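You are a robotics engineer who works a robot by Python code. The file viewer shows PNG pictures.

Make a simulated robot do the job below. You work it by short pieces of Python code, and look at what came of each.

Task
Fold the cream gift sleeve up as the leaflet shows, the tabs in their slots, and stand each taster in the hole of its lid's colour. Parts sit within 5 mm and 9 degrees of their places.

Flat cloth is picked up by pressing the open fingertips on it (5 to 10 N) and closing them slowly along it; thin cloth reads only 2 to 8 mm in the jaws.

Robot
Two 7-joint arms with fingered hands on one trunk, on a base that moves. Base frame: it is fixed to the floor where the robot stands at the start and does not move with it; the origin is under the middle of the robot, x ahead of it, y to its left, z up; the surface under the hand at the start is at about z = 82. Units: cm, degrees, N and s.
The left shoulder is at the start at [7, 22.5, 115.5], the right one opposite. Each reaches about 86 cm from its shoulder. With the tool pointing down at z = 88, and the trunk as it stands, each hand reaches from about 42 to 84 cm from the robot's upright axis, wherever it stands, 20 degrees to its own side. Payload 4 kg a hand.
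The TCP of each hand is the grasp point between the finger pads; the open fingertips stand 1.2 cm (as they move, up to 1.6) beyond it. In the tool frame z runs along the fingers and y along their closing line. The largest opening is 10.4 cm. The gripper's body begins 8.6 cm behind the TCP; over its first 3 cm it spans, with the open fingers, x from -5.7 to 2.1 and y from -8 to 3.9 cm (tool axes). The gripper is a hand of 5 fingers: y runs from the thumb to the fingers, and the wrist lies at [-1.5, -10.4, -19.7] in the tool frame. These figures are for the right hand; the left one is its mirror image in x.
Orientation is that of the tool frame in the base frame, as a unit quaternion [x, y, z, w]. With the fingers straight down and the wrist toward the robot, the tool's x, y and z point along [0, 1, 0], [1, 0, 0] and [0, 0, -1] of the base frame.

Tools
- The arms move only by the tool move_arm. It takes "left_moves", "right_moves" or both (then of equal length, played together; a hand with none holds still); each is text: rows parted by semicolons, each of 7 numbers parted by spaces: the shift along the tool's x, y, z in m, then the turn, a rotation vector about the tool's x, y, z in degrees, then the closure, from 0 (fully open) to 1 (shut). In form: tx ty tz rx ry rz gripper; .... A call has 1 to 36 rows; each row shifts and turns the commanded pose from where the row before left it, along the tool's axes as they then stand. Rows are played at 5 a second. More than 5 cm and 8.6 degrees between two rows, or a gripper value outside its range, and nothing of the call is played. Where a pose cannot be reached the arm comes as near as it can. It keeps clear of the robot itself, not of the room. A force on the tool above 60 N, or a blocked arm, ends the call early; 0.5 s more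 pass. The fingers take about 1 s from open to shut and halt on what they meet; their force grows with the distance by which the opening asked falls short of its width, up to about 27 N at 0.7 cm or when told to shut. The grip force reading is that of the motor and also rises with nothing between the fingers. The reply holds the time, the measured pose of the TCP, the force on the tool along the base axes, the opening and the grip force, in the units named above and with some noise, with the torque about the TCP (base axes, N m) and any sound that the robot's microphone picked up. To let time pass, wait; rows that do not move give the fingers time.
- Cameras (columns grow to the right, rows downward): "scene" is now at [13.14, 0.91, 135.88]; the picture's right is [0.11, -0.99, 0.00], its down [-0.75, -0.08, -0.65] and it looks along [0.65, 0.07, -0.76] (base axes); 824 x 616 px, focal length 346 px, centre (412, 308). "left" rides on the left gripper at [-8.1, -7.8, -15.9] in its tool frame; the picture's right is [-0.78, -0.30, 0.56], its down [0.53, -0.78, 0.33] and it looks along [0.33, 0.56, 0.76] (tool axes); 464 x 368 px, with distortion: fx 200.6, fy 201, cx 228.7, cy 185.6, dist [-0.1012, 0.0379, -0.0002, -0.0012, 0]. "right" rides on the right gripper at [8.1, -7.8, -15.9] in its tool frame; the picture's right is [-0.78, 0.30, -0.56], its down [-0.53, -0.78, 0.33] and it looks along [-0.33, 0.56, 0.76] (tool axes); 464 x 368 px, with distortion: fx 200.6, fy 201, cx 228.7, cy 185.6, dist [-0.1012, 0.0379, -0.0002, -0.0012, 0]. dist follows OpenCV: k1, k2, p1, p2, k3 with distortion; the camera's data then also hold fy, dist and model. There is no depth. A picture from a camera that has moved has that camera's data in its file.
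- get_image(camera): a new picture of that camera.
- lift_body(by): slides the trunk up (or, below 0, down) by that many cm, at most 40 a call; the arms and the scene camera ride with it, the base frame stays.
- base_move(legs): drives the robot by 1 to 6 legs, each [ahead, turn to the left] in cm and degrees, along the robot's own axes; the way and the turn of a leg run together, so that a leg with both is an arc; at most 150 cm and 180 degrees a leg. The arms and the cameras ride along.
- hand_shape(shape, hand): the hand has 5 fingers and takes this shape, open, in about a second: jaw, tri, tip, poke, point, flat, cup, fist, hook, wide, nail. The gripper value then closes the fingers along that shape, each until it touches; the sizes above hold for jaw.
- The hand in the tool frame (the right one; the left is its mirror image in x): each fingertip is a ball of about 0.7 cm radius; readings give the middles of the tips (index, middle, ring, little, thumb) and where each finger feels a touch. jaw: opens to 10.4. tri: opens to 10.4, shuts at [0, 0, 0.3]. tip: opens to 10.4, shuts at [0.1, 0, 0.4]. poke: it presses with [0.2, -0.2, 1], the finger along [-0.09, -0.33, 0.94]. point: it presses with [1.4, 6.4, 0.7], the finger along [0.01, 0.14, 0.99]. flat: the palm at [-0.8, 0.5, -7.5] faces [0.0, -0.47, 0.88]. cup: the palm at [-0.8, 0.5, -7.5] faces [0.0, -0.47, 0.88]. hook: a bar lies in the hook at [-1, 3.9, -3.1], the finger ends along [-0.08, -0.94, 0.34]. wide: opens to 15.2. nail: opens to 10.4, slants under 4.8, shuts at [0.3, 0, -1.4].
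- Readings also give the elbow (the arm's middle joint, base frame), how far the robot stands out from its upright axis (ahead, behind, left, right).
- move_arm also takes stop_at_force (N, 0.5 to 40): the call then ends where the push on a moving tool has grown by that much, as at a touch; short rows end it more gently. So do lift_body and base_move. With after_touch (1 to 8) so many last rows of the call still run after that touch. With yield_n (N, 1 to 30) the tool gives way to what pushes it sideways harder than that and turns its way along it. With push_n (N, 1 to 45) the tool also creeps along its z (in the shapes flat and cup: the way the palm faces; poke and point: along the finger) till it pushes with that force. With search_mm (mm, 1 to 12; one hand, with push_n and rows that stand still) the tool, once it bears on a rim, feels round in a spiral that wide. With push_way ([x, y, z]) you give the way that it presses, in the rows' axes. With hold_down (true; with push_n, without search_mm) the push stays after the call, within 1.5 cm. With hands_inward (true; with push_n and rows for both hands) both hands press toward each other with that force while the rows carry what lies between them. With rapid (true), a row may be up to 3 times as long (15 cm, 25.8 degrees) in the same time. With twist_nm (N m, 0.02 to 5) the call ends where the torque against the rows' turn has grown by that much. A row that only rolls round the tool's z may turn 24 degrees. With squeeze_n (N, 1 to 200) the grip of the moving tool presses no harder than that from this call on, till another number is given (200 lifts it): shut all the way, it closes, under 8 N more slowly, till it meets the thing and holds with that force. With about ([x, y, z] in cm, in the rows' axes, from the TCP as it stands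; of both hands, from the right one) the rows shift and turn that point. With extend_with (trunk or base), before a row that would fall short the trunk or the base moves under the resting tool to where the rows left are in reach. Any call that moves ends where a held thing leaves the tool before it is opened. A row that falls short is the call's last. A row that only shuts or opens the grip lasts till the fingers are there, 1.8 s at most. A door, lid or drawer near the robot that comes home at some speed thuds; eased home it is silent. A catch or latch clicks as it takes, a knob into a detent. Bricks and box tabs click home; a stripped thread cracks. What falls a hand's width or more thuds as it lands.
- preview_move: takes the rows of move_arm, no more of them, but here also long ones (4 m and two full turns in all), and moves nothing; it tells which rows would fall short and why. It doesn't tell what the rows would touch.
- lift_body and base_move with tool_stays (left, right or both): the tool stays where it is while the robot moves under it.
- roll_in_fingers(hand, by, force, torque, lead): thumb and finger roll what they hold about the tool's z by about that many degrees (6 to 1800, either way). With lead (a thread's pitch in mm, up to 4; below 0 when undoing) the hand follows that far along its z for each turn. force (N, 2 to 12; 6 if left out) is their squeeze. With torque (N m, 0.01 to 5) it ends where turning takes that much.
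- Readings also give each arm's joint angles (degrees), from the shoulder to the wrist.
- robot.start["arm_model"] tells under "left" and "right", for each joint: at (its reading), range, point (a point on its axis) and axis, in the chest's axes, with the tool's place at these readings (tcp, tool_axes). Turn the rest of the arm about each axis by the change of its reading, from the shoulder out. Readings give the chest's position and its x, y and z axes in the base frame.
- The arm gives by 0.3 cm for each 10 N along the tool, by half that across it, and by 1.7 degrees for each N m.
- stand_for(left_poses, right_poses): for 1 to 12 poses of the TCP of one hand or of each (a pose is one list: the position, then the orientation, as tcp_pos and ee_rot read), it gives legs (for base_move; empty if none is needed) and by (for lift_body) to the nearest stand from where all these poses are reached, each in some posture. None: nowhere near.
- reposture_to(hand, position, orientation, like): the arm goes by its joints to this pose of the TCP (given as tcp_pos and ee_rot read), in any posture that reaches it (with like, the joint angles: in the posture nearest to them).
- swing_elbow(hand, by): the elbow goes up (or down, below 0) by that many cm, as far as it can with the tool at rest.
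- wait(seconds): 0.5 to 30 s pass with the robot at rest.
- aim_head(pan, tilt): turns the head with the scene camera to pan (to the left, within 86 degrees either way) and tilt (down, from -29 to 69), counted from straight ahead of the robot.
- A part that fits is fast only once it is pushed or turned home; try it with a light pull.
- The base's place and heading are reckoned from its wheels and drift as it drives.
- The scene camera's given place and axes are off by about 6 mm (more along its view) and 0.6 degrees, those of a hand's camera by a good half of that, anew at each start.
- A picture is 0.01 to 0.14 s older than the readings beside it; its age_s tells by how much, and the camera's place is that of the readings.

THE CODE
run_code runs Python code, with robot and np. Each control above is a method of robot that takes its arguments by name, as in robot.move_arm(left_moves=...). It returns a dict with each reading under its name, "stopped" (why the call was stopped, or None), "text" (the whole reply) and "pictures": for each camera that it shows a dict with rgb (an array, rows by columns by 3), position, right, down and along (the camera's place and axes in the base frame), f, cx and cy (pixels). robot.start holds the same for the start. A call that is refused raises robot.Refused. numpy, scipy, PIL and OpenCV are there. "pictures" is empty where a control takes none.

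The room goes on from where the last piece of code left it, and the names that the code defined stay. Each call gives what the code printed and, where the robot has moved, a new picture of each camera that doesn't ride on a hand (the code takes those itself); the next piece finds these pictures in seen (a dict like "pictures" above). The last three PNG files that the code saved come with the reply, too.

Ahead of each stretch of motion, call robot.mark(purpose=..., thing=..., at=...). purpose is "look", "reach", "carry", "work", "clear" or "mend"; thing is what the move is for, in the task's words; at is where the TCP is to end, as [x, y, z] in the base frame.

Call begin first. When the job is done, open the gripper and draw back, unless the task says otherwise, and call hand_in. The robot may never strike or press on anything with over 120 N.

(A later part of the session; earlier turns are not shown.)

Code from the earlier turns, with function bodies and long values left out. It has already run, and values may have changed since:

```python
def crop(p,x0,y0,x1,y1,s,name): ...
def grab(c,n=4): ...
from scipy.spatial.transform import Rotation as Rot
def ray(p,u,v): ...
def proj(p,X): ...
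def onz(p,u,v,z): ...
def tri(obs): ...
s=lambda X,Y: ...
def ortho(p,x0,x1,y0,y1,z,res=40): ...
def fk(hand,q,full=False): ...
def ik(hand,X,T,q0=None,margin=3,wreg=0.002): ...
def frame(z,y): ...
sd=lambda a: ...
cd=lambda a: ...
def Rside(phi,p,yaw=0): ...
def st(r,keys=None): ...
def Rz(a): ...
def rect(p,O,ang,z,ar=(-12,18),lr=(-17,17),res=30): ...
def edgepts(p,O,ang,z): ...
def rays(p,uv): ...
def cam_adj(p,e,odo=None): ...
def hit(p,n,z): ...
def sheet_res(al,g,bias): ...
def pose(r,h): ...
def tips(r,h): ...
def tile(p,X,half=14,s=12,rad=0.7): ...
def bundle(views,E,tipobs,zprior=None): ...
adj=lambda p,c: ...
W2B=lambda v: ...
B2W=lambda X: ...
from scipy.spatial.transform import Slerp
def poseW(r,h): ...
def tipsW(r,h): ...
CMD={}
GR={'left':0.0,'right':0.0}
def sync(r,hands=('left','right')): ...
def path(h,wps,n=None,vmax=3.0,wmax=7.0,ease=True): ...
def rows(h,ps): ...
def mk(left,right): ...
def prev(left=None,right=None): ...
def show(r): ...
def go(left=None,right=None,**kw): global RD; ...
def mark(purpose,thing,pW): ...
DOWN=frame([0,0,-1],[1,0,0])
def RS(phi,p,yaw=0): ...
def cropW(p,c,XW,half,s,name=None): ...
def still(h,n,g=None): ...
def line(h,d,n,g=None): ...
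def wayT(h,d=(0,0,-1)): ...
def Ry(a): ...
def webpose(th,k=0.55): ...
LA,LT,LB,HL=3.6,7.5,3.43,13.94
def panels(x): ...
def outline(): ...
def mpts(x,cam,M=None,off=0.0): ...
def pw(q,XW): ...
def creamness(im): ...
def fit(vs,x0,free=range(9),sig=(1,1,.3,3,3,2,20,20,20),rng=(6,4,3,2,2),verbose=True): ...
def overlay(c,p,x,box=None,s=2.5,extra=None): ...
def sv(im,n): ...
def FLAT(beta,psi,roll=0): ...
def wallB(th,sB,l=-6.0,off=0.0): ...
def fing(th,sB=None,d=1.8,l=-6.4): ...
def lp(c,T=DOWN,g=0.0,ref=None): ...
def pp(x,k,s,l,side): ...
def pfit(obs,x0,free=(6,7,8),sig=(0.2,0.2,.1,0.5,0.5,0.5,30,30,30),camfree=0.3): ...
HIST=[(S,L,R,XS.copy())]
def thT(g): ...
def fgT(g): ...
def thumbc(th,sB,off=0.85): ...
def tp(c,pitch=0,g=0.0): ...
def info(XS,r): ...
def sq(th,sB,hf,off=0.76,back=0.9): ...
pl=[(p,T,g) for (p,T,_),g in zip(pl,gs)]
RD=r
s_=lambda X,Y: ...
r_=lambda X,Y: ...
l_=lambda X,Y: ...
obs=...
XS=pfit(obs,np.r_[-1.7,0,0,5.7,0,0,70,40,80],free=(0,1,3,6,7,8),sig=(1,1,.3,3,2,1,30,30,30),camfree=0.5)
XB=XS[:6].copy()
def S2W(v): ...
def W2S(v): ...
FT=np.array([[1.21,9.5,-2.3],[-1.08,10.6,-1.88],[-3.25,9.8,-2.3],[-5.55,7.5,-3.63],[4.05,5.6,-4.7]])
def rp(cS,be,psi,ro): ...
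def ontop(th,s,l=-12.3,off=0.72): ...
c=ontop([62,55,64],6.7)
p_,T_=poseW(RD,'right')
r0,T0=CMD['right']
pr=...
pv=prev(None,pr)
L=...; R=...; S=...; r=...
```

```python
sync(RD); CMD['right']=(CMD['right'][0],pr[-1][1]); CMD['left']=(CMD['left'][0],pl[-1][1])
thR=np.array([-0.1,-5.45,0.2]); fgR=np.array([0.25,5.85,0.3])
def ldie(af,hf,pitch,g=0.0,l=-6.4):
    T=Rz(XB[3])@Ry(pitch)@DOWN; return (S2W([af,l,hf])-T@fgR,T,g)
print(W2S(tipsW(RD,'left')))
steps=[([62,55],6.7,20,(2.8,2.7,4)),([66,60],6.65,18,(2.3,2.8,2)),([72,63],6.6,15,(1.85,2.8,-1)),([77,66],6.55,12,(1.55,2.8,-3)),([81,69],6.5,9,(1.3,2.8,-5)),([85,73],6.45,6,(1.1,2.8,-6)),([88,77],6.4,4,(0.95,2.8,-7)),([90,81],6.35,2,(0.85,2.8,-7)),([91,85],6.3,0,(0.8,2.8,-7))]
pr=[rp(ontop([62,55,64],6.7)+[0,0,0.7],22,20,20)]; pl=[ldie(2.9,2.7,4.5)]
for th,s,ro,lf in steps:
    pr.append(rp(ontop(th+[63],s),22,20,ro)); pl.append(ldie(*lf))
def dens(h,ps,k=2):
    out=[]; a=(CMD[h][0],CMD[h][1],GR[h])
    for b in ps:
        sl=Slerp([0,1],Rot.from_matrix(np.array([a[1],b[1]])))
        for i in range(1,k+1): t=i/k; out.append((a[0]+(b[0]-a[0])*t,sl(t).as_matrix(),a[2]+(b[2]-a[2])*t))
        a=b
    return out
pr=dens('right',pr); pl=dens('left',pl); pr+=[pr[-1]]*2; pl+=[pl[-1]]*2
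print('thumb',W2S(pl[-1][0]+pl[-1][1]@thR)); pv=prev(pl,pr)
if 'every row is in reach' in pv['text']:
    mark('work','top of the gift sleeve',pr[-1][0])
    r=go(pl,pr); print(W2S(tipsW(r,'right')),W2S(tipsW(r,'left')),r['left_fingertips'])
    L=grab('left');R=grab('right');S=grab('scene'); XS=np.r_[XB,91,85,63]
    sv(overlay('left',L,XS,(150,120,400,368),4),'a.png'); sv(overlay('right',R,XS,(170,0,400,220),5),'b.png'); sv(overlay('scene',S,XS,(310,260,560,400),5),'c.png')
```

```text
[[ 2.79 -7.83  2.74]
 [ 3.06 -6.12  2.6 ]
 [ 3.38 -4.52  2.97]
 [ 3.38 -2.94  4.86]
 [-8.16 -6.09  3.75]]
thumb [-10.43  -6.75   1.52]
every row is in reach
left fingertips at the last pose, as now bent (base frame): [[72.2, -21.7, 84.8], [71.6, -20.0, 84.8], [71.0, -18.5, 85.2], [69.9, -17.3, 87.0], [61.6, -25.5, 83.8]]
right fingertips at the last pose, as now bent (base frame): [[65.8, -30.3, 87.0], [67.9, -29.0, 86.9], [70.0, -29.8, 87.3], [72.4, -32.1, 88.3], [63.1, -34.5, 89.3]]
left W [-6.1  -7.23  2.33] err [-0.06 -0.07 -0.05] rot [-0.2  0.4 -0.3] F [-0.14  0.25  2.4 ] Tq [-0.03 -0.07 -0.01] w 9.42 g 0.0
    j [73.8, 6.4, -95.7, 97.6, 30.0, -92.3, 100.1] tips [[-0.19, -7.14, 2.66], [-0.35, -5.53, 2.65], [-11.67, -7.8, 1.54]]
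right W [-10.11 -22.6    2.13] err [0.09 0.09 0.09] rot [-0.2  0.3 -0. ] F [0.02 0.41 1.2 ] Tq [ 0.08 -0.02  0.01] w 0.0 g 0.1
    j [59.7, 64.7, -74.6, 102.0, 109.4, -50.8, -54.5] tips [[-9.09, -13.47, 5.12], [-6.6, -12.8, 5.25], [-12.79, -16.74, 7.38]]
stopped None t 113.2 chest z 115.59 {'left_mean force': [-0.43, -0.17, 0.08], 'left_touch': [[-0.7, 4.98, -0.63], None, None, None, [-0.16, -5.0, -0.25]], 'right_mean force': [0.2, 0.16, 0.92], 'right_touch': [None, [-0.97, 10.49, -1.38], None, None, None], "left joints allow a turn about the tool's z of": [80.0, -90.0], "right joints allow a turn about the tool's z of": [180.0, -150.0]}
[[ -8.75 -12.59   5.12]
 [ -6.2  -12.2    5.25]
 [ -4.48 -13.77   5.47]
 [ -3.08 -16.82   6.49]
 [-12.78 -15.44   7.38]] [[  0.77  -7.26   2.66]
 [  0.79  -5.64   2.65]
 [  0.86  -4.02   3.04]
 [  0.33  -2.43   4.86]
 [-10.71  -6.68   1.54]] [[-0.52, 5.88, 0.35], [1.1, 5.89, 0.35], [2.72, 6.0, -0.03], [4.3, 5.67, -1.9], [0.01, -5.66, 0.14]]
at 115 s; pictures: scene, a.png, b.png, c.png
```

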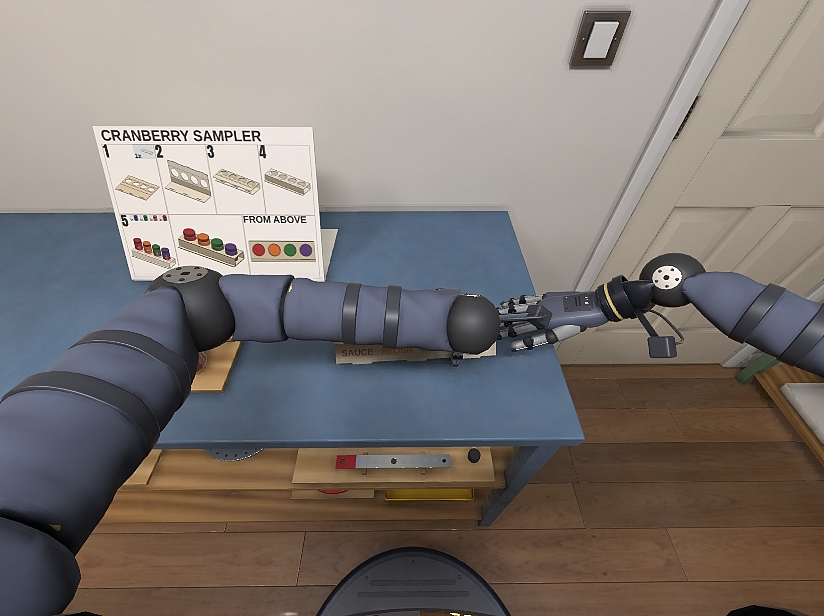

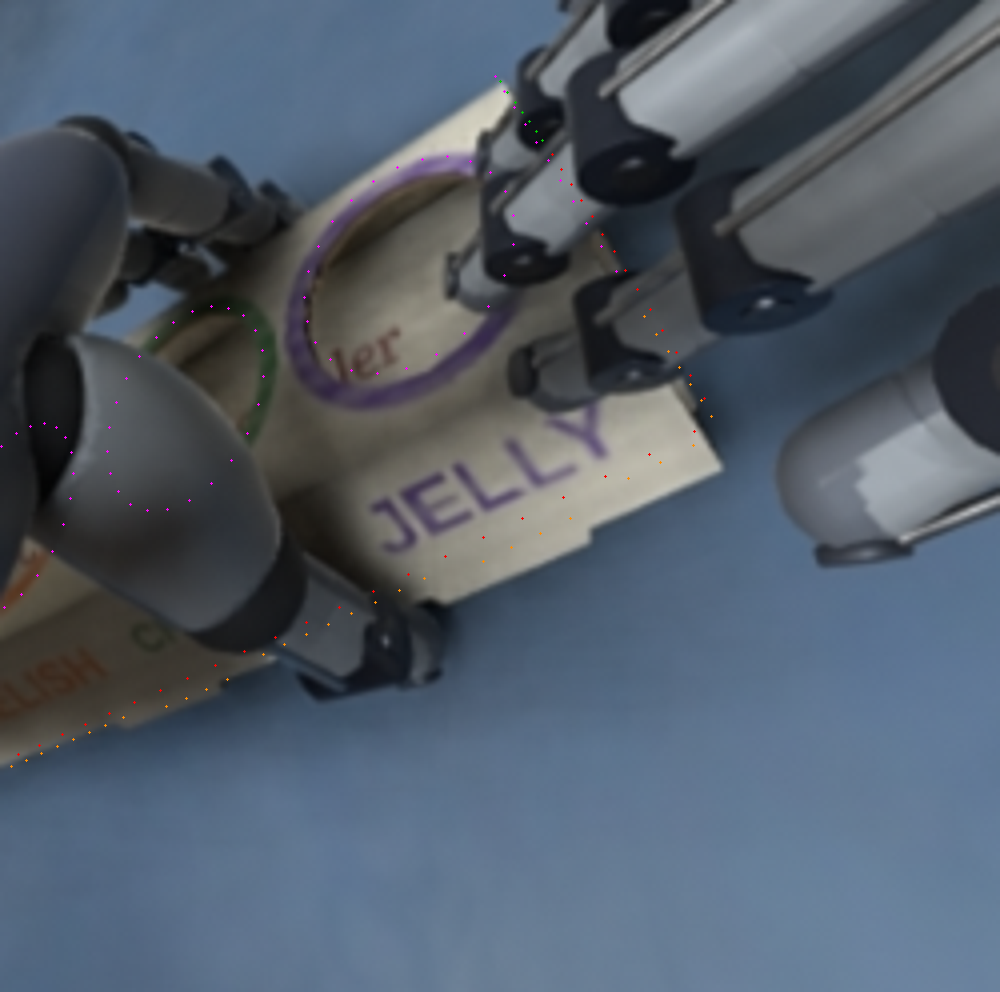

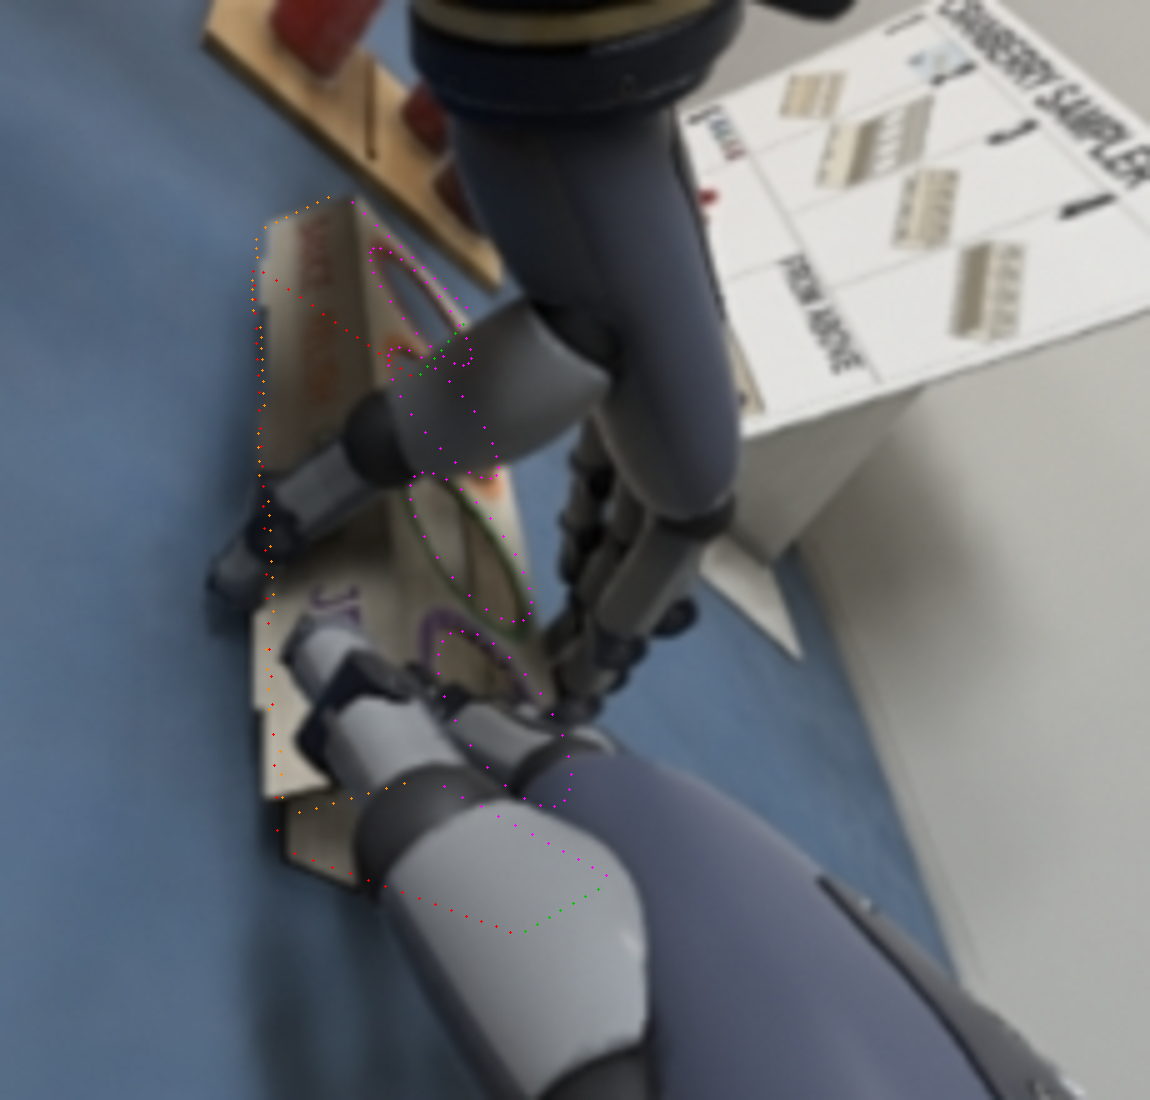

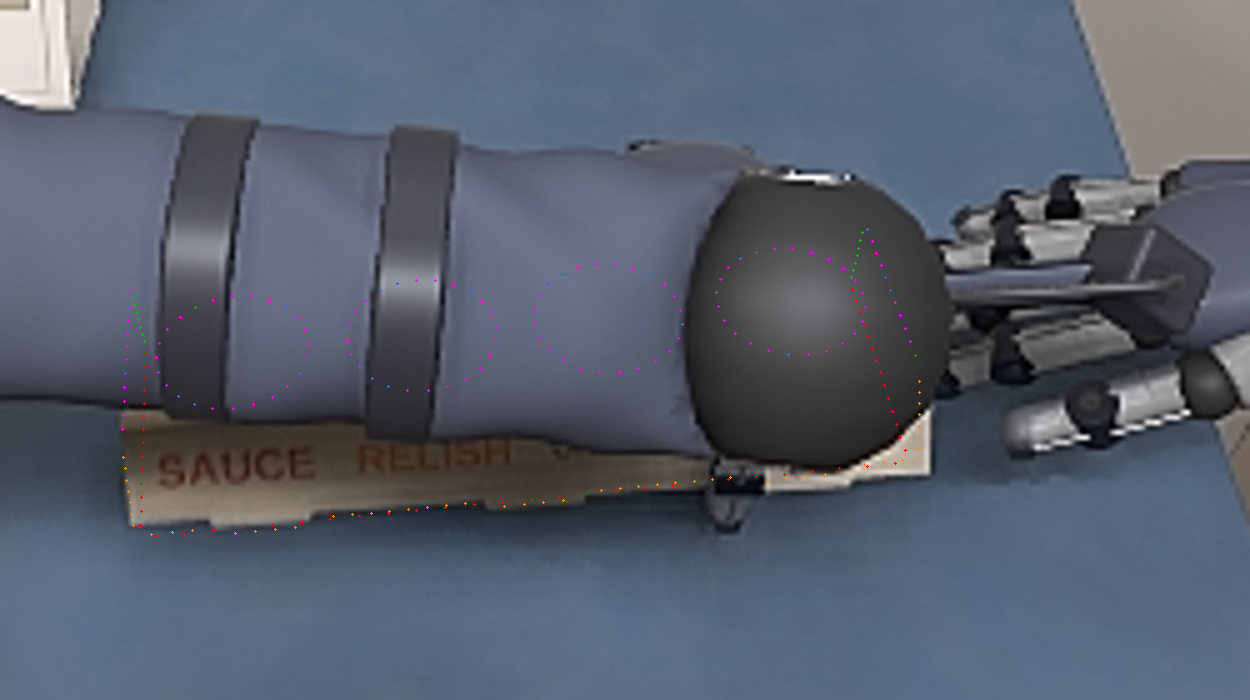

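```python
obs=[('scene',S,(3,LB,HL,-1),s_(133,524)),('scene',S,(3,LB,-HL,-1),s_(931,474)),
('right',R,(3,LB,-HL,-1),r_(264,797)),('right',R,(0,-8.8,-HL,1),r_(288,856)),('right',R,(3,0,HL,-1),r_(354,195)),('right',R,(3,LB,HL,-1),r_(268,222)),('right',R,(3,LB+.25,-11.2,-1),r_(254,708)),('right',R,(2,3.8,-3.39,-1),r_(470,552)),
('left',L,(2,0,-HL,-1),l_(503,84)),('left',L,(3,LB,-HL,-1),l_(723,467)),('left',L,(3,LB+.25,-11.2,-1),l_(591,543)),('left',L,(3,LB+.25,-1.75,-1),l_(220,692)),('left',L,(3,LB+.25,1.75,-1),l_(125,728)),('left',L,(0,-8.8,-HL,1),l_(699,411))]
XS=pfit(obs,np.r_[XB,91,85,55],free=(0,1,3,6,7,8),sig=(1,1,.3,3,2,1,30,30,30),camfree=0.5)
info(XS,RD); HIST.append((S,L,R,XS.copy(),obs))
sv(overlay('left',L,XS,(200,140,350,310),6),'a.png'); sv(overlay('right',R,XS,(200,20,330,190),6),'b.png')
```

```text
pfit [ -0.9   -0.15   0.     4.1    0.     0.   107.11  64.55  62.57] cam [ 0.07 -0.2  -0.13  0.32  0.14 -0.18  0.12  0.38 -0.25] res [ 0.1  0.2 -0.3 -0.2  0.4 -0.7 -0.2 -0.4 -0.2  0.4 -0.   1.   0.5 -0.1 -0.2 -0.8 -0.  -0.3  0.2  0.6  0.7 -0.9  0.9 -0.3 -1.2  0.6 -0.3 -0.1]
c2 [-1.47 -7.01  3.58] c3 [-8.87 -7.54  4.67] tip [-10.87  -7.68   1.89] slot [-7.84 -7.47  0.28] thumb in B [ 4.18 -6.86 -0.46]
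at 115 s; pictures: a.png, b.png
```

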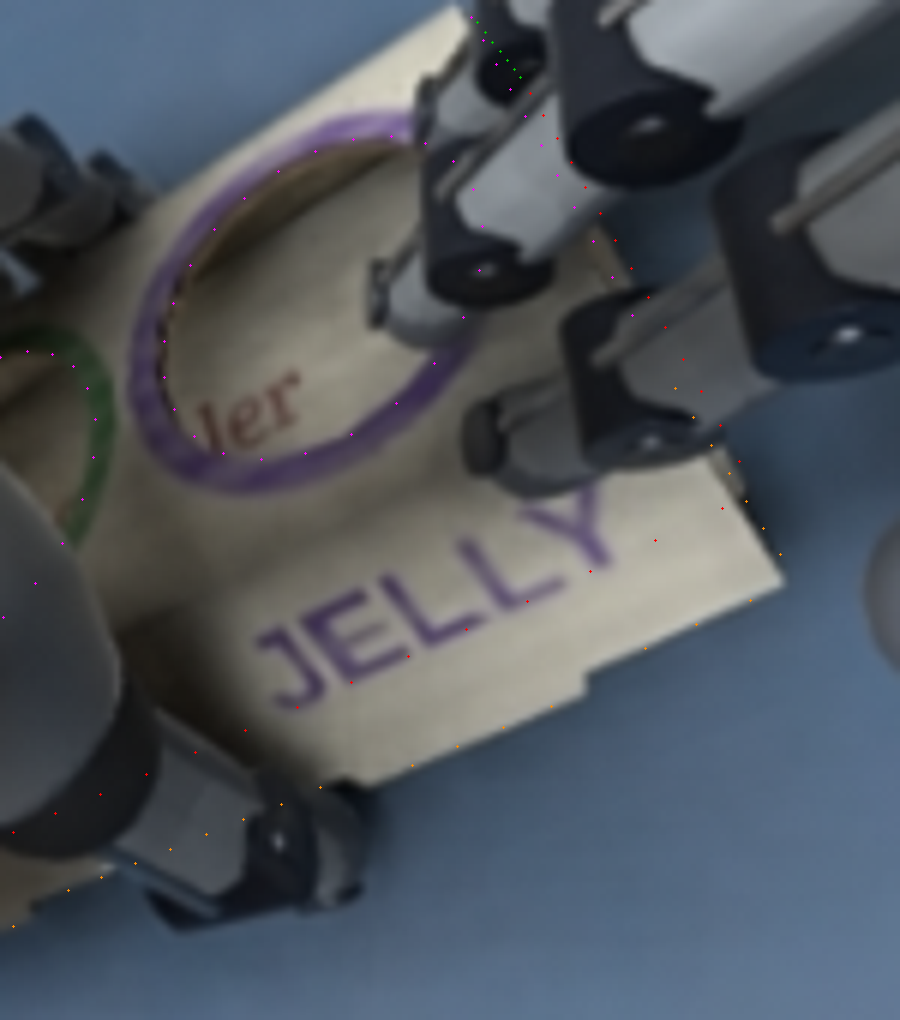

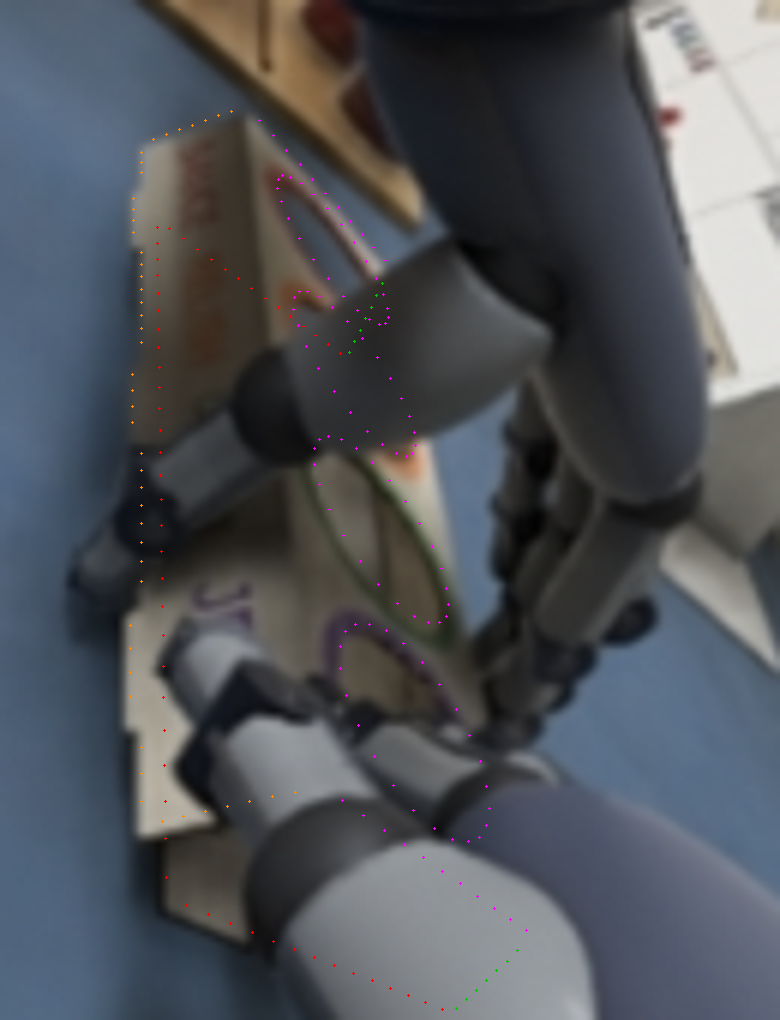

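```python
XBold=XB.copy(); XB=XS[:6].copy()
print(W2S(tipsW(RD,'left')),W2S(tipsW(RD,'right')))
thR=np.array([0,-5.65,0.15]); fgR=np.array([0.25,5.88,0.35])
a=ldie(0.55,1.6,3.3,l=-6.35); print('thumb',W2S(a[0]+a[1]@thR))
pl=path('left',[a],n=6); pr=line('right',[0,0,-0.3],6)
mark('work','last flap of the gift sleeve',a[0])
r=go(pl,pr); print(W2S(tipsW(r,'left')),r['left_fingertips'])
r=go(left=line('left',[0.1,0,-0.1],2,0.15)+[(CMD['left'][0]+[0.1,0,-0.1],CMD['left'][1],0.15)]*4); print(W2S(tipsW(r,'left')),r['left_fingertips'])
L=grab('left');R=grab('right');S=grab('scene'); XS=np.r_[XB,100,75,75]
sv(overlay('left',L,XS,(200,140,350,310),6),'a.png'); sv(overlay('right',R,XS,(200,20,330,190),6),'b.png'); sv(overlay('scene',S,XS,(320,320,520,380),7),'c.png')
```

```text
[[  0.2   -7.02   2.66]
 [  0.16  -5.4    2.65]
 [  0.18  -3.78   3.04]
 [ -0.42  -2.21   4.86]
 [-11.3   -6.86   1.54]] [[ -9.13 -12.7    5.12]
 [ -6.59 -12.21   5.25]
 [ -4.81 -13.72   5.47]
 [ -3.31 -16.72   6.49]
 [-13.05 -15.69   7.38]]
thumb [-10.95  -6.6    2.46]
left W [-5.85 -6.98  2.51] err [-0.14  0.13  0.22] rot [0.2 0.5 0.2] F [0.93 0.67 0.1 ] Tq [ 0.01 -0.02 -0.02] w 10.17 g 0.1
    j [73.8, 7.3, -90.7, 92.7, 40.4, -88.7, 91.3] tips [[-0.08, -7.17, 1.84], [-0.15, -5.48, 1.73], [-11.67, -7.41, 2.73]]
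right W [-10.   -22.77   1.7 ] err [ 0.19 -0.07 -0.04] rot [-0.3  0.4  0.1] F [0.24 0.45 0.3 ] Tq [0.04 0.01 0.06] w 0.0 g 0.0
    j [59.3, 64.6, -74.6, 101.5, 109.4, -50.6, -55.1] tips [[-8.91, -13.59, 4.92], [-6.54, -12.96, 4.59], [-12.68, -16.9, 6.95]]
stopped None t 116.8 chest z 115.59 {'left_touch': [None, [1.1, 5.16, 0.69], None, None, None], 'right_touch': [None, [-0.98, 10.37, -1.38], None, None, None], "left joints allow a turn about the tool's z of": [160.0, -80.0], "right joints allow a turn about the tool's z of": [180.0, -150.0]}
[[  0.32  -7.06   1.84]
 [  0.36  -5.36   1.73]
 [  0.55  -3.71   2.16]
 [  0.34  -2.14   4.05]
 [-11.26  -6.47   2.73]] [[-0.63, 5.77, 0.29], [1.07, 5.83, 0.4], [2.72, 6.0, -0.03], [4.3, 5.67, -1.9], [0.01, -5.84, 0.16]]
left W [-5.76 -7.03  2.23] err [-0.15  0.09  0.04] rot [0.2 0.5 0.2] F [1.04 0.01 0.1 ] Tq [0.02 0.02 0.02] w 8.96 g 13.5
    j [73.7, 7.4, -90.8, 92.6, 40.2, -88.5, 91.3] tips [[-1.0, -7.29, 1.46], [-0.99, -5.62, 1.5], [-10.38, -7.45, 1.98]]
right W [ -9.98 -22.76   1.71] err [ 0.22 -0.06 -0.03] rot [-0.3  0.4  0.1] F [-0.42  0.33  0.7 ] Tq [ 0.01  0.03 -0.02] w 0.0 g 0.0
    j [59.4, 64.5, -74.6, 101.5, 109.4, -50.7, -55.0] tips [[-9.0, -13.6, 4.78], [-6.55, -12.92, 4.85], [-12.66, -16.89, 6.96]]
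stopped None t 118.5 chest z 115.59 {'left_mean force': [0.67, 0.12, 1.18], 'left_touch': [[-0.61, 4.25, 0.54], None, [2.71, 4.25, 0.04], None, [-0.04, -4.01, 0.41]], 'right_mean force': [-0.37, 0.03, 0.13], "left joints allow a turn about the tool's z of": [160.0, -80.0]}
[[-0.62 -7.11  1.46]
 [-0.49 -5.45  1.5 ]
 [-0.57 -3.79  1.94]
 [-0.39 -2.16  3.42]
 [-9.98 -6.6   1.98]] [[-0.62, 4.76, 0.46], [1.04, 4.89, 0.41], [2.7, 4.79, -0.01], [4.34, 4.88, -1.5], [-0.07, -4.62, 0.55]]
at 119 s; pictures: scene, a.png, b.png, c.png
```

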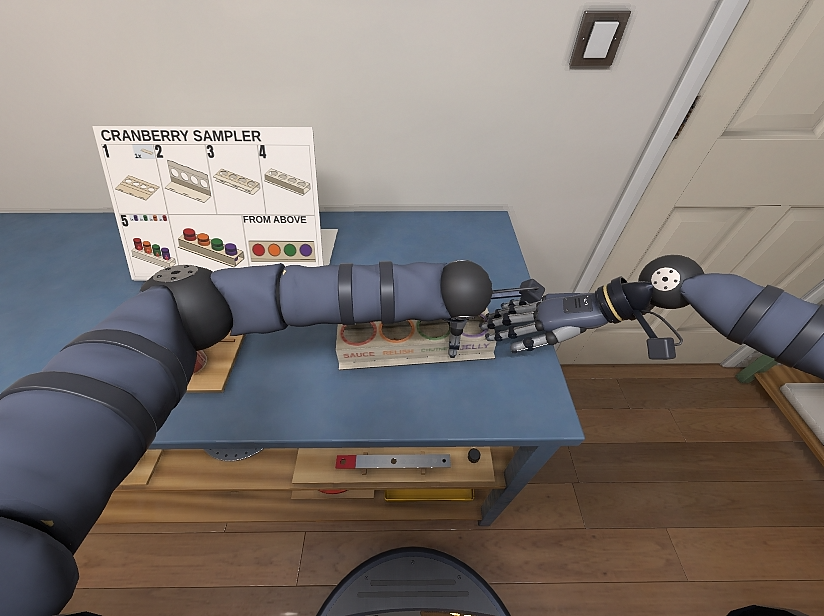

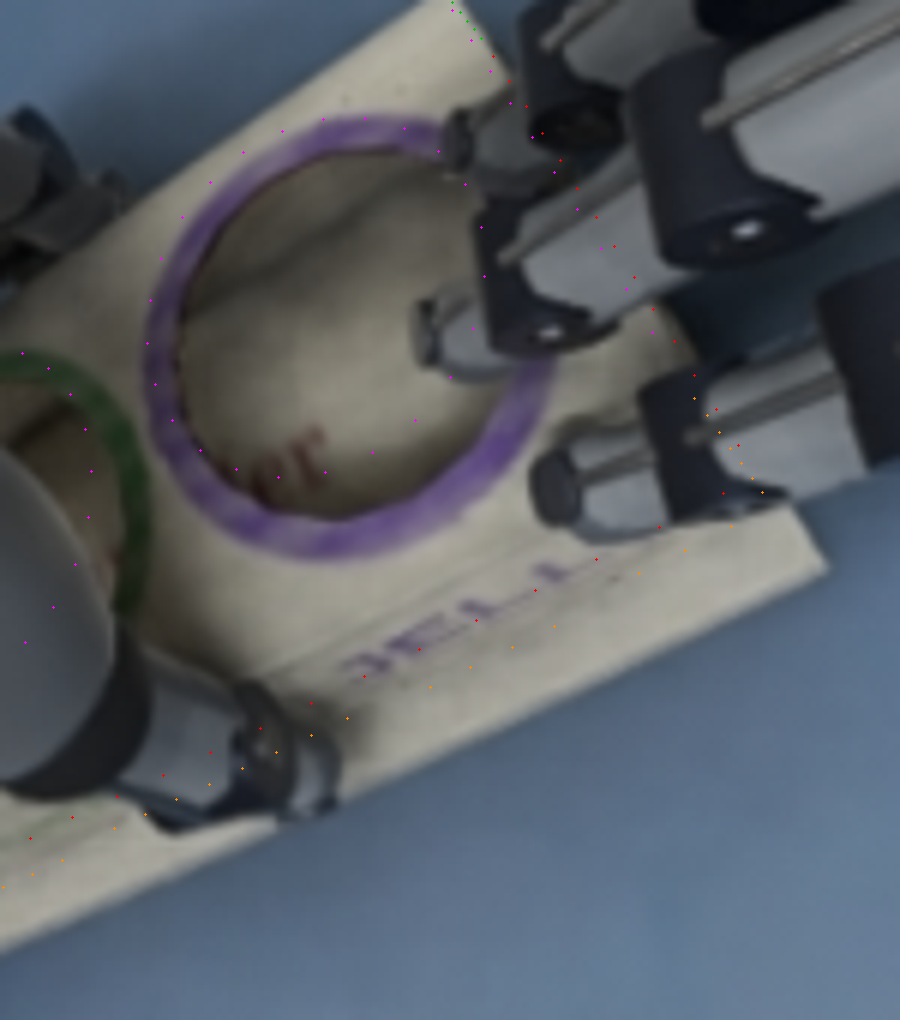

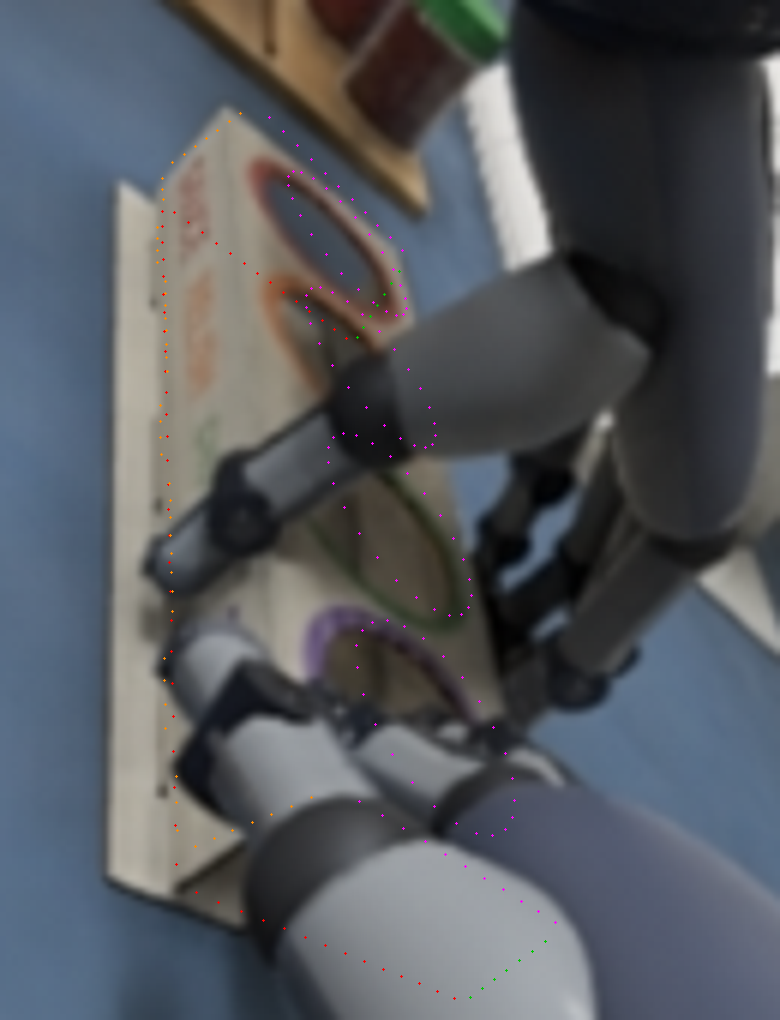

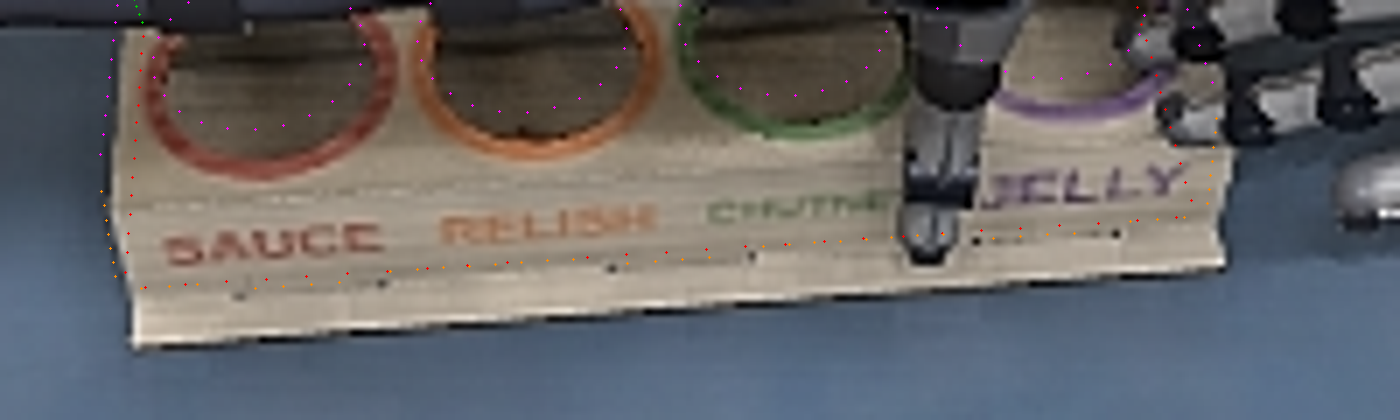

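```python
print([l for l in RD['text'].split('\n') if 'sound' in l or 'hear' in l or 'click' in l])
mark('work','tabs of the gift sleeve',CMD['right'][0]+[0,0,-0.8])
r=go(right=line('right',[0.2,0.3,-0.2],2)+[(CMD['right'][0]+[0.2,0.3,-0.2],CMD['right'][1],0)]*6,push_n=16,push_way=wayT('right')); print(r['text']); print(W2S(tipsW(r,'right')))
L=grab('left');R=grab('right');S=grab('scene')
crop(L,200,140,350,310,6,'a.png'); crop(R,200,20,330,190,6,'b.png'); crop(S,320,320,520,380,7,'c.png')
```

```text
[]
left W [-5.81 -7.03  2.26] err [-0.2   0.08  0.07] rot [0.1 0.2 0.2] F [ 0.41 -0.74  0.5 ] Tq [-0.01 -0.03  0.  ] w 8.88 g 0.0
    j [73.7, 7.3, -90.8, 92.6, 40.2, -88.5, 91.3] tips [[-0.68, -7.24, 1.53], [-0.8, -5.59, 1.6], [-10.95, -7.46, 2.28]]
right W [ -9.73 -22.21   0.08] err [ 0.26  0.18 -1.46] rot [ 1.7 -1.2  0. ] F [-1.07  1.67  4.4 ] Tq [ 0.37 -0.24  0.14] w 0.0 g 0.1
    j [56.1, 63.6, -73.8, 99.9, 110.8, -47.5, -59.1] tips [[-8.76, -12.98, 3.76], [-6.48, -12.77, 3.09], [-12.56, -16.52, 5.45]]
stopped stopped in row 8 (left hand): the held thing left the tool; the commanded pose is now the measured one t 121.5 chest z 115.58 {'left_mean force': [0.68, 1.09, 0.02], 'right_mean force': [0.59, -1.72, 8.32], 'right_touch': [None, [-0.99, 9.73, -1.38], [-3.37, 9.57, -1.77], None, None], "right joints allow a turn about the tool's z of": [30.0, -150.0], 'stopped in row 8 (left hand)': 'the held thing left the tool; the commanded pose is now the measured one'}
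time_s: 121.5
left_tcp_pos: [66.89, -23.16, 84.26]
left_ee_rot: [0.568, 0.822, -0.025, -0.018]
left_contact_force: [0.6, -0.6, 0.5]
left_mean force: [0.68, 1.09, 0.02]
left_wrist_torque: [0.0, -0.03, 0.0]
left_width: 8.88
left_grasp_force: 0.0
left_shape: jaw
left_fingertips: [[-0.59, 5.13, 0.41], [1.06, 5.13, 0.35], [2.77, 5.17, 0.03], [4.34, 5.05, -1.56], [-0.04, -5.15, 0.3]]
left_joint angles: [73.7, 7.3, -90.8, 92.6, 40.2, -88.5, 91.3]
left_elbow: [44.88, 3.5, 106.51]
right_tcp_pos: [67.41, -38.83, 82.08]
right_ee_rot: [-0.023, 0.997, 0.07, 0.005]
right_contact_force: [-1.5, 1.3, 4.4]
right_mean force: [0.59, -1.72, 8.32]
right_wrist_torque: [0.42, -0.13, 0.14]
right_width: 0.0
right_grasp_force: 0.1
right_shape: flat
right_fingertips: [[1.21, 9.62, -2.38], [-0.94, 10.27, -1.58], [-3.13, 9.73, -2.3], [-5.56, 7.49, -3.64], [4.03, 5.56, -4.69]]
right_touch: [-, [-0.99, 9.73, -1.38], [-3.37, 9.57, -1.77], -, -]
right_joint angles: [56.1, 63.6, -73.8, 99.9, 110.8, -47.5, -59.1]
right_elbow: [49.43, -74.68, 107.09]
right joints allow a turn about the tool's z of: [30.0, -150.0]
trunk travel left (down, up): [-65.1, 28.9]
robot x, y, heading: [14.67, -31.46, 16.1]
stands out: [59.7, 27.0, 30.8, 58.4]
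chest position: [14.81, -31.34, 115.58]
chest axes: [[0.9603, 0.2789, 0.0004], [-0.2789, 0.9603, -0.0001], [-0.0004, 0.0, 1.0]]
head pan, tilt: [0.1, 49.0]
stopped in row 8 (left hand): the held thing left the tool; the commanded pose is now the measured one
[[ -8.76 -12.24   3.76]
 [ -6.48 -12.18   3.09]
 [ -4.6  -13.46   3.76]
 [ -3.04 -16.49   4.8 ]
 [-12.8  -15.49   5.45]]
at 121 s; pictures: scene, a.png, b.png, c.png
```

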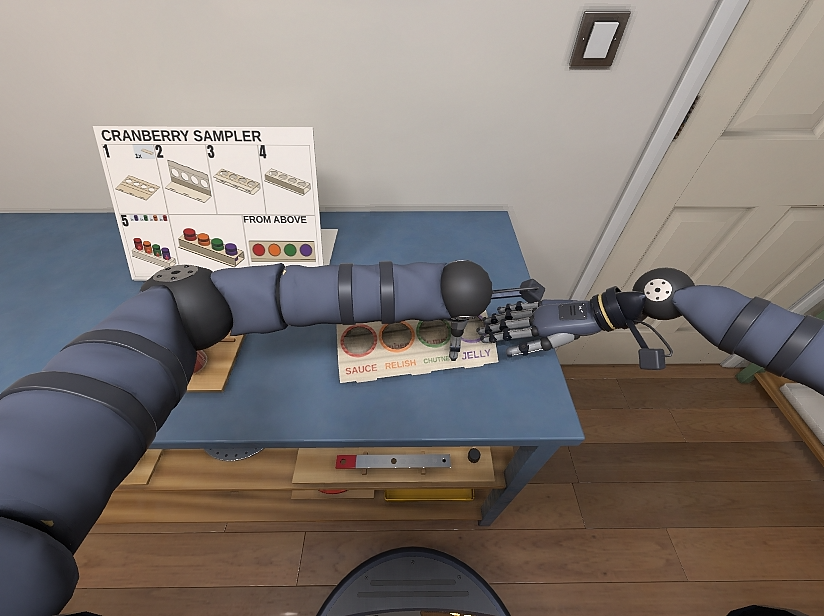

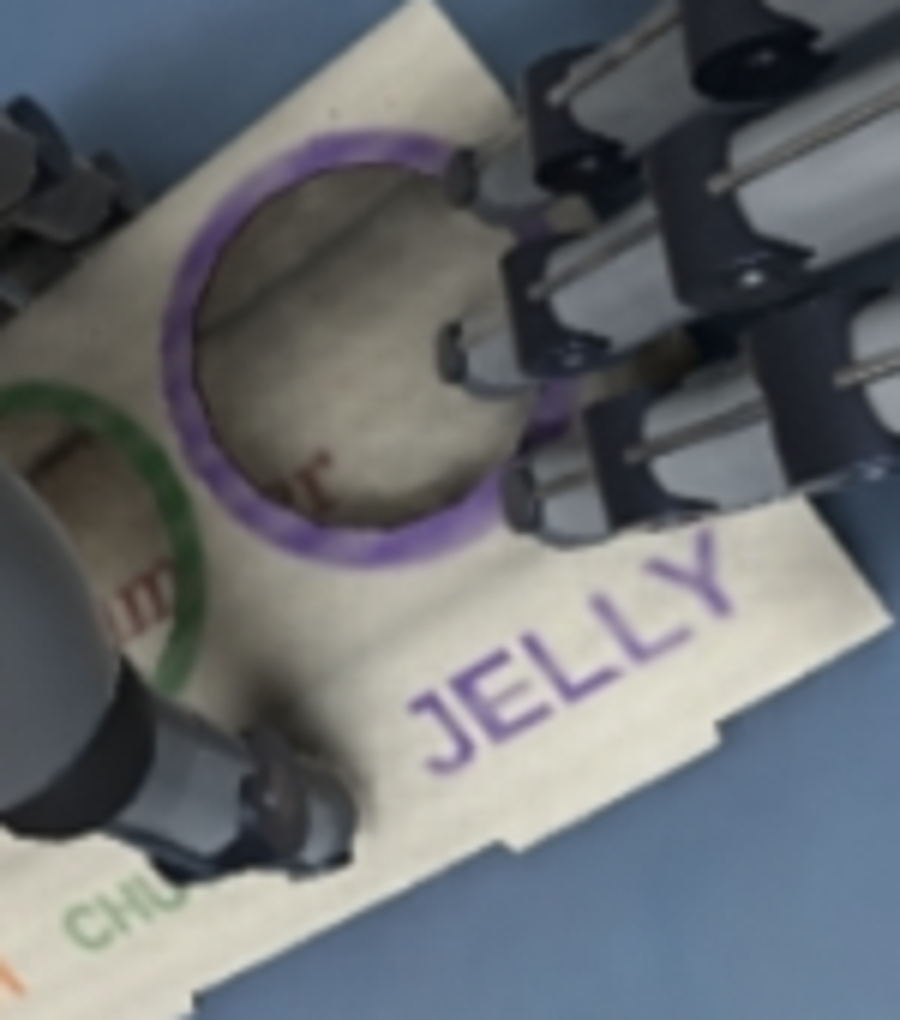

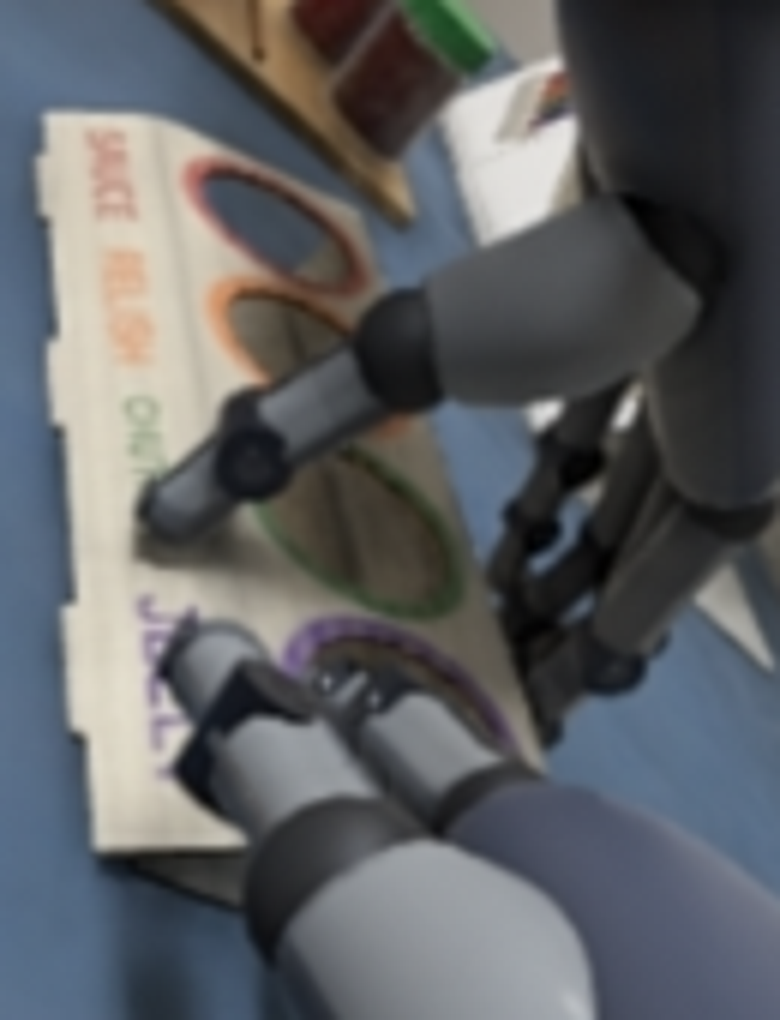

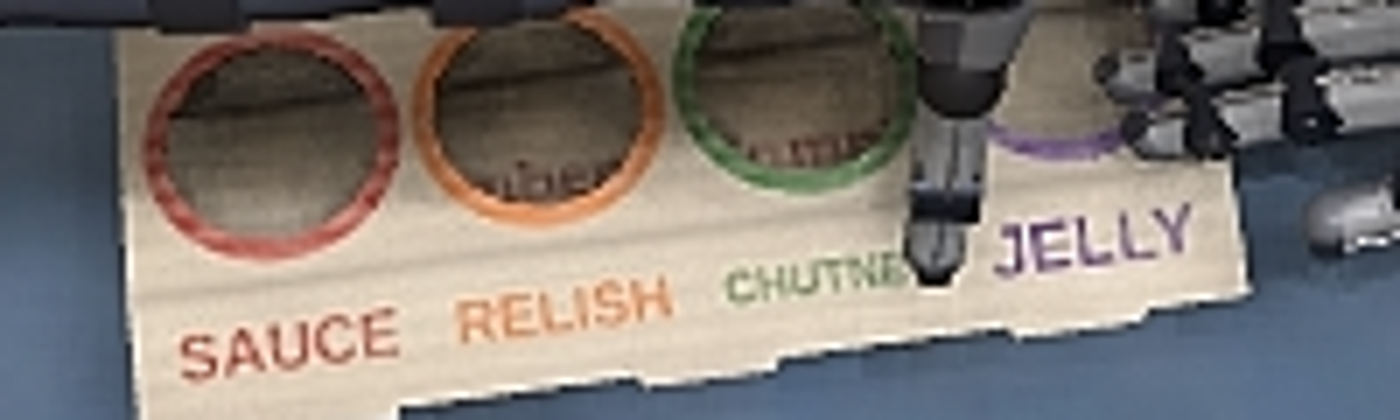

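```python
s_=lambda X,Y:np.array([320+X/7,320+Y/7]); r_=lambda X,Y:np.array([200+X/6,20+Y/6]); l_=lambda X,Y:np.array([200+X/6,140+Y/6])
obs=[('scene',S,(3,LB,-HL,-1),s_(1251,291)),('scene',S,(2,3.8,10.17,-1),s_(272,142)),('scene',S,(2,3.8,3.39,-1),s_(540,110)),('scene',S,(3,LB+.25,1.75,-1),s_(641,388)),
('right',R,(3,LB,-HL,-1),r_(92,851)),('right',R,(3,0,HL,-1),r_(150,114)),('right',R,(3,LB,HL,-1),r_(45,112)),('right',R,(3,LB+.25,-11.2,-1),r_(70,730)),('right',R,(2,0,HL,-1),r_(357,208)),('right',R,(0,-8.8,-HL,1),r_(128,853)),
('left',L,(3,LB,-HL,-1),l_(893,622)),('left',L,(3,LB+.25,-11.2,-1),l_(718,742)),('left',L,(3,LB+.25,-7.7,-1),l_(520,852)),('left',L,(2,3.8,-10.17,-1),l_(372,346)),('left',L,(2,0,-HL,-1),l_(420,-8))]
XS=pfit(obs,np.r_[-1.5,0,0,7,0,0,100,92,18],free=(0,1,3,6,7,8),sig=(1,1,.3,3,2,1,30,30,30),camfree=0.5)
info(XS,RD); HIST.append((S,L,R,XS.copy(),obs))
sv(overlay('left',L,XS,(200,130,360,320),5),'a.png'); sv(overlay('right',R,XS,(190,20,330,190),6),'b.png'); sv(overlay('scene',S,XS,(320,300,520,400),6),'c.png')
```

```text
pfit [ -3.81  -0.26   0.     8.43   0.     0.    79.16 114.15  19.67] cam [-0.18 -0.12  0.04 -0.08 -0.12 -0.08  0.15  0.01 -0.04] res [-0.6  0.2  0.5  0.2 -0.1  0.1  0.2 -0.3 -0.1 -1.   0.2  0.3 -0.8  0.  -0.   0.   0.3 -0.1  0.1  0.4  0.3  0.   1.2 -0.8 -1.  -0.2 -1.7  0.2  0.6  0.4]
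c2 [-2.14 -6.88  3.68] c3 [-9.36 -7.95  1.95] tip [-12.21  -8.37   0.08] slot [-10.18  -8.07   0.28] thumb in B [ 1.08 -6.08 -1.09]
at 121 s; pictures: a.png, b.png, c.png
```

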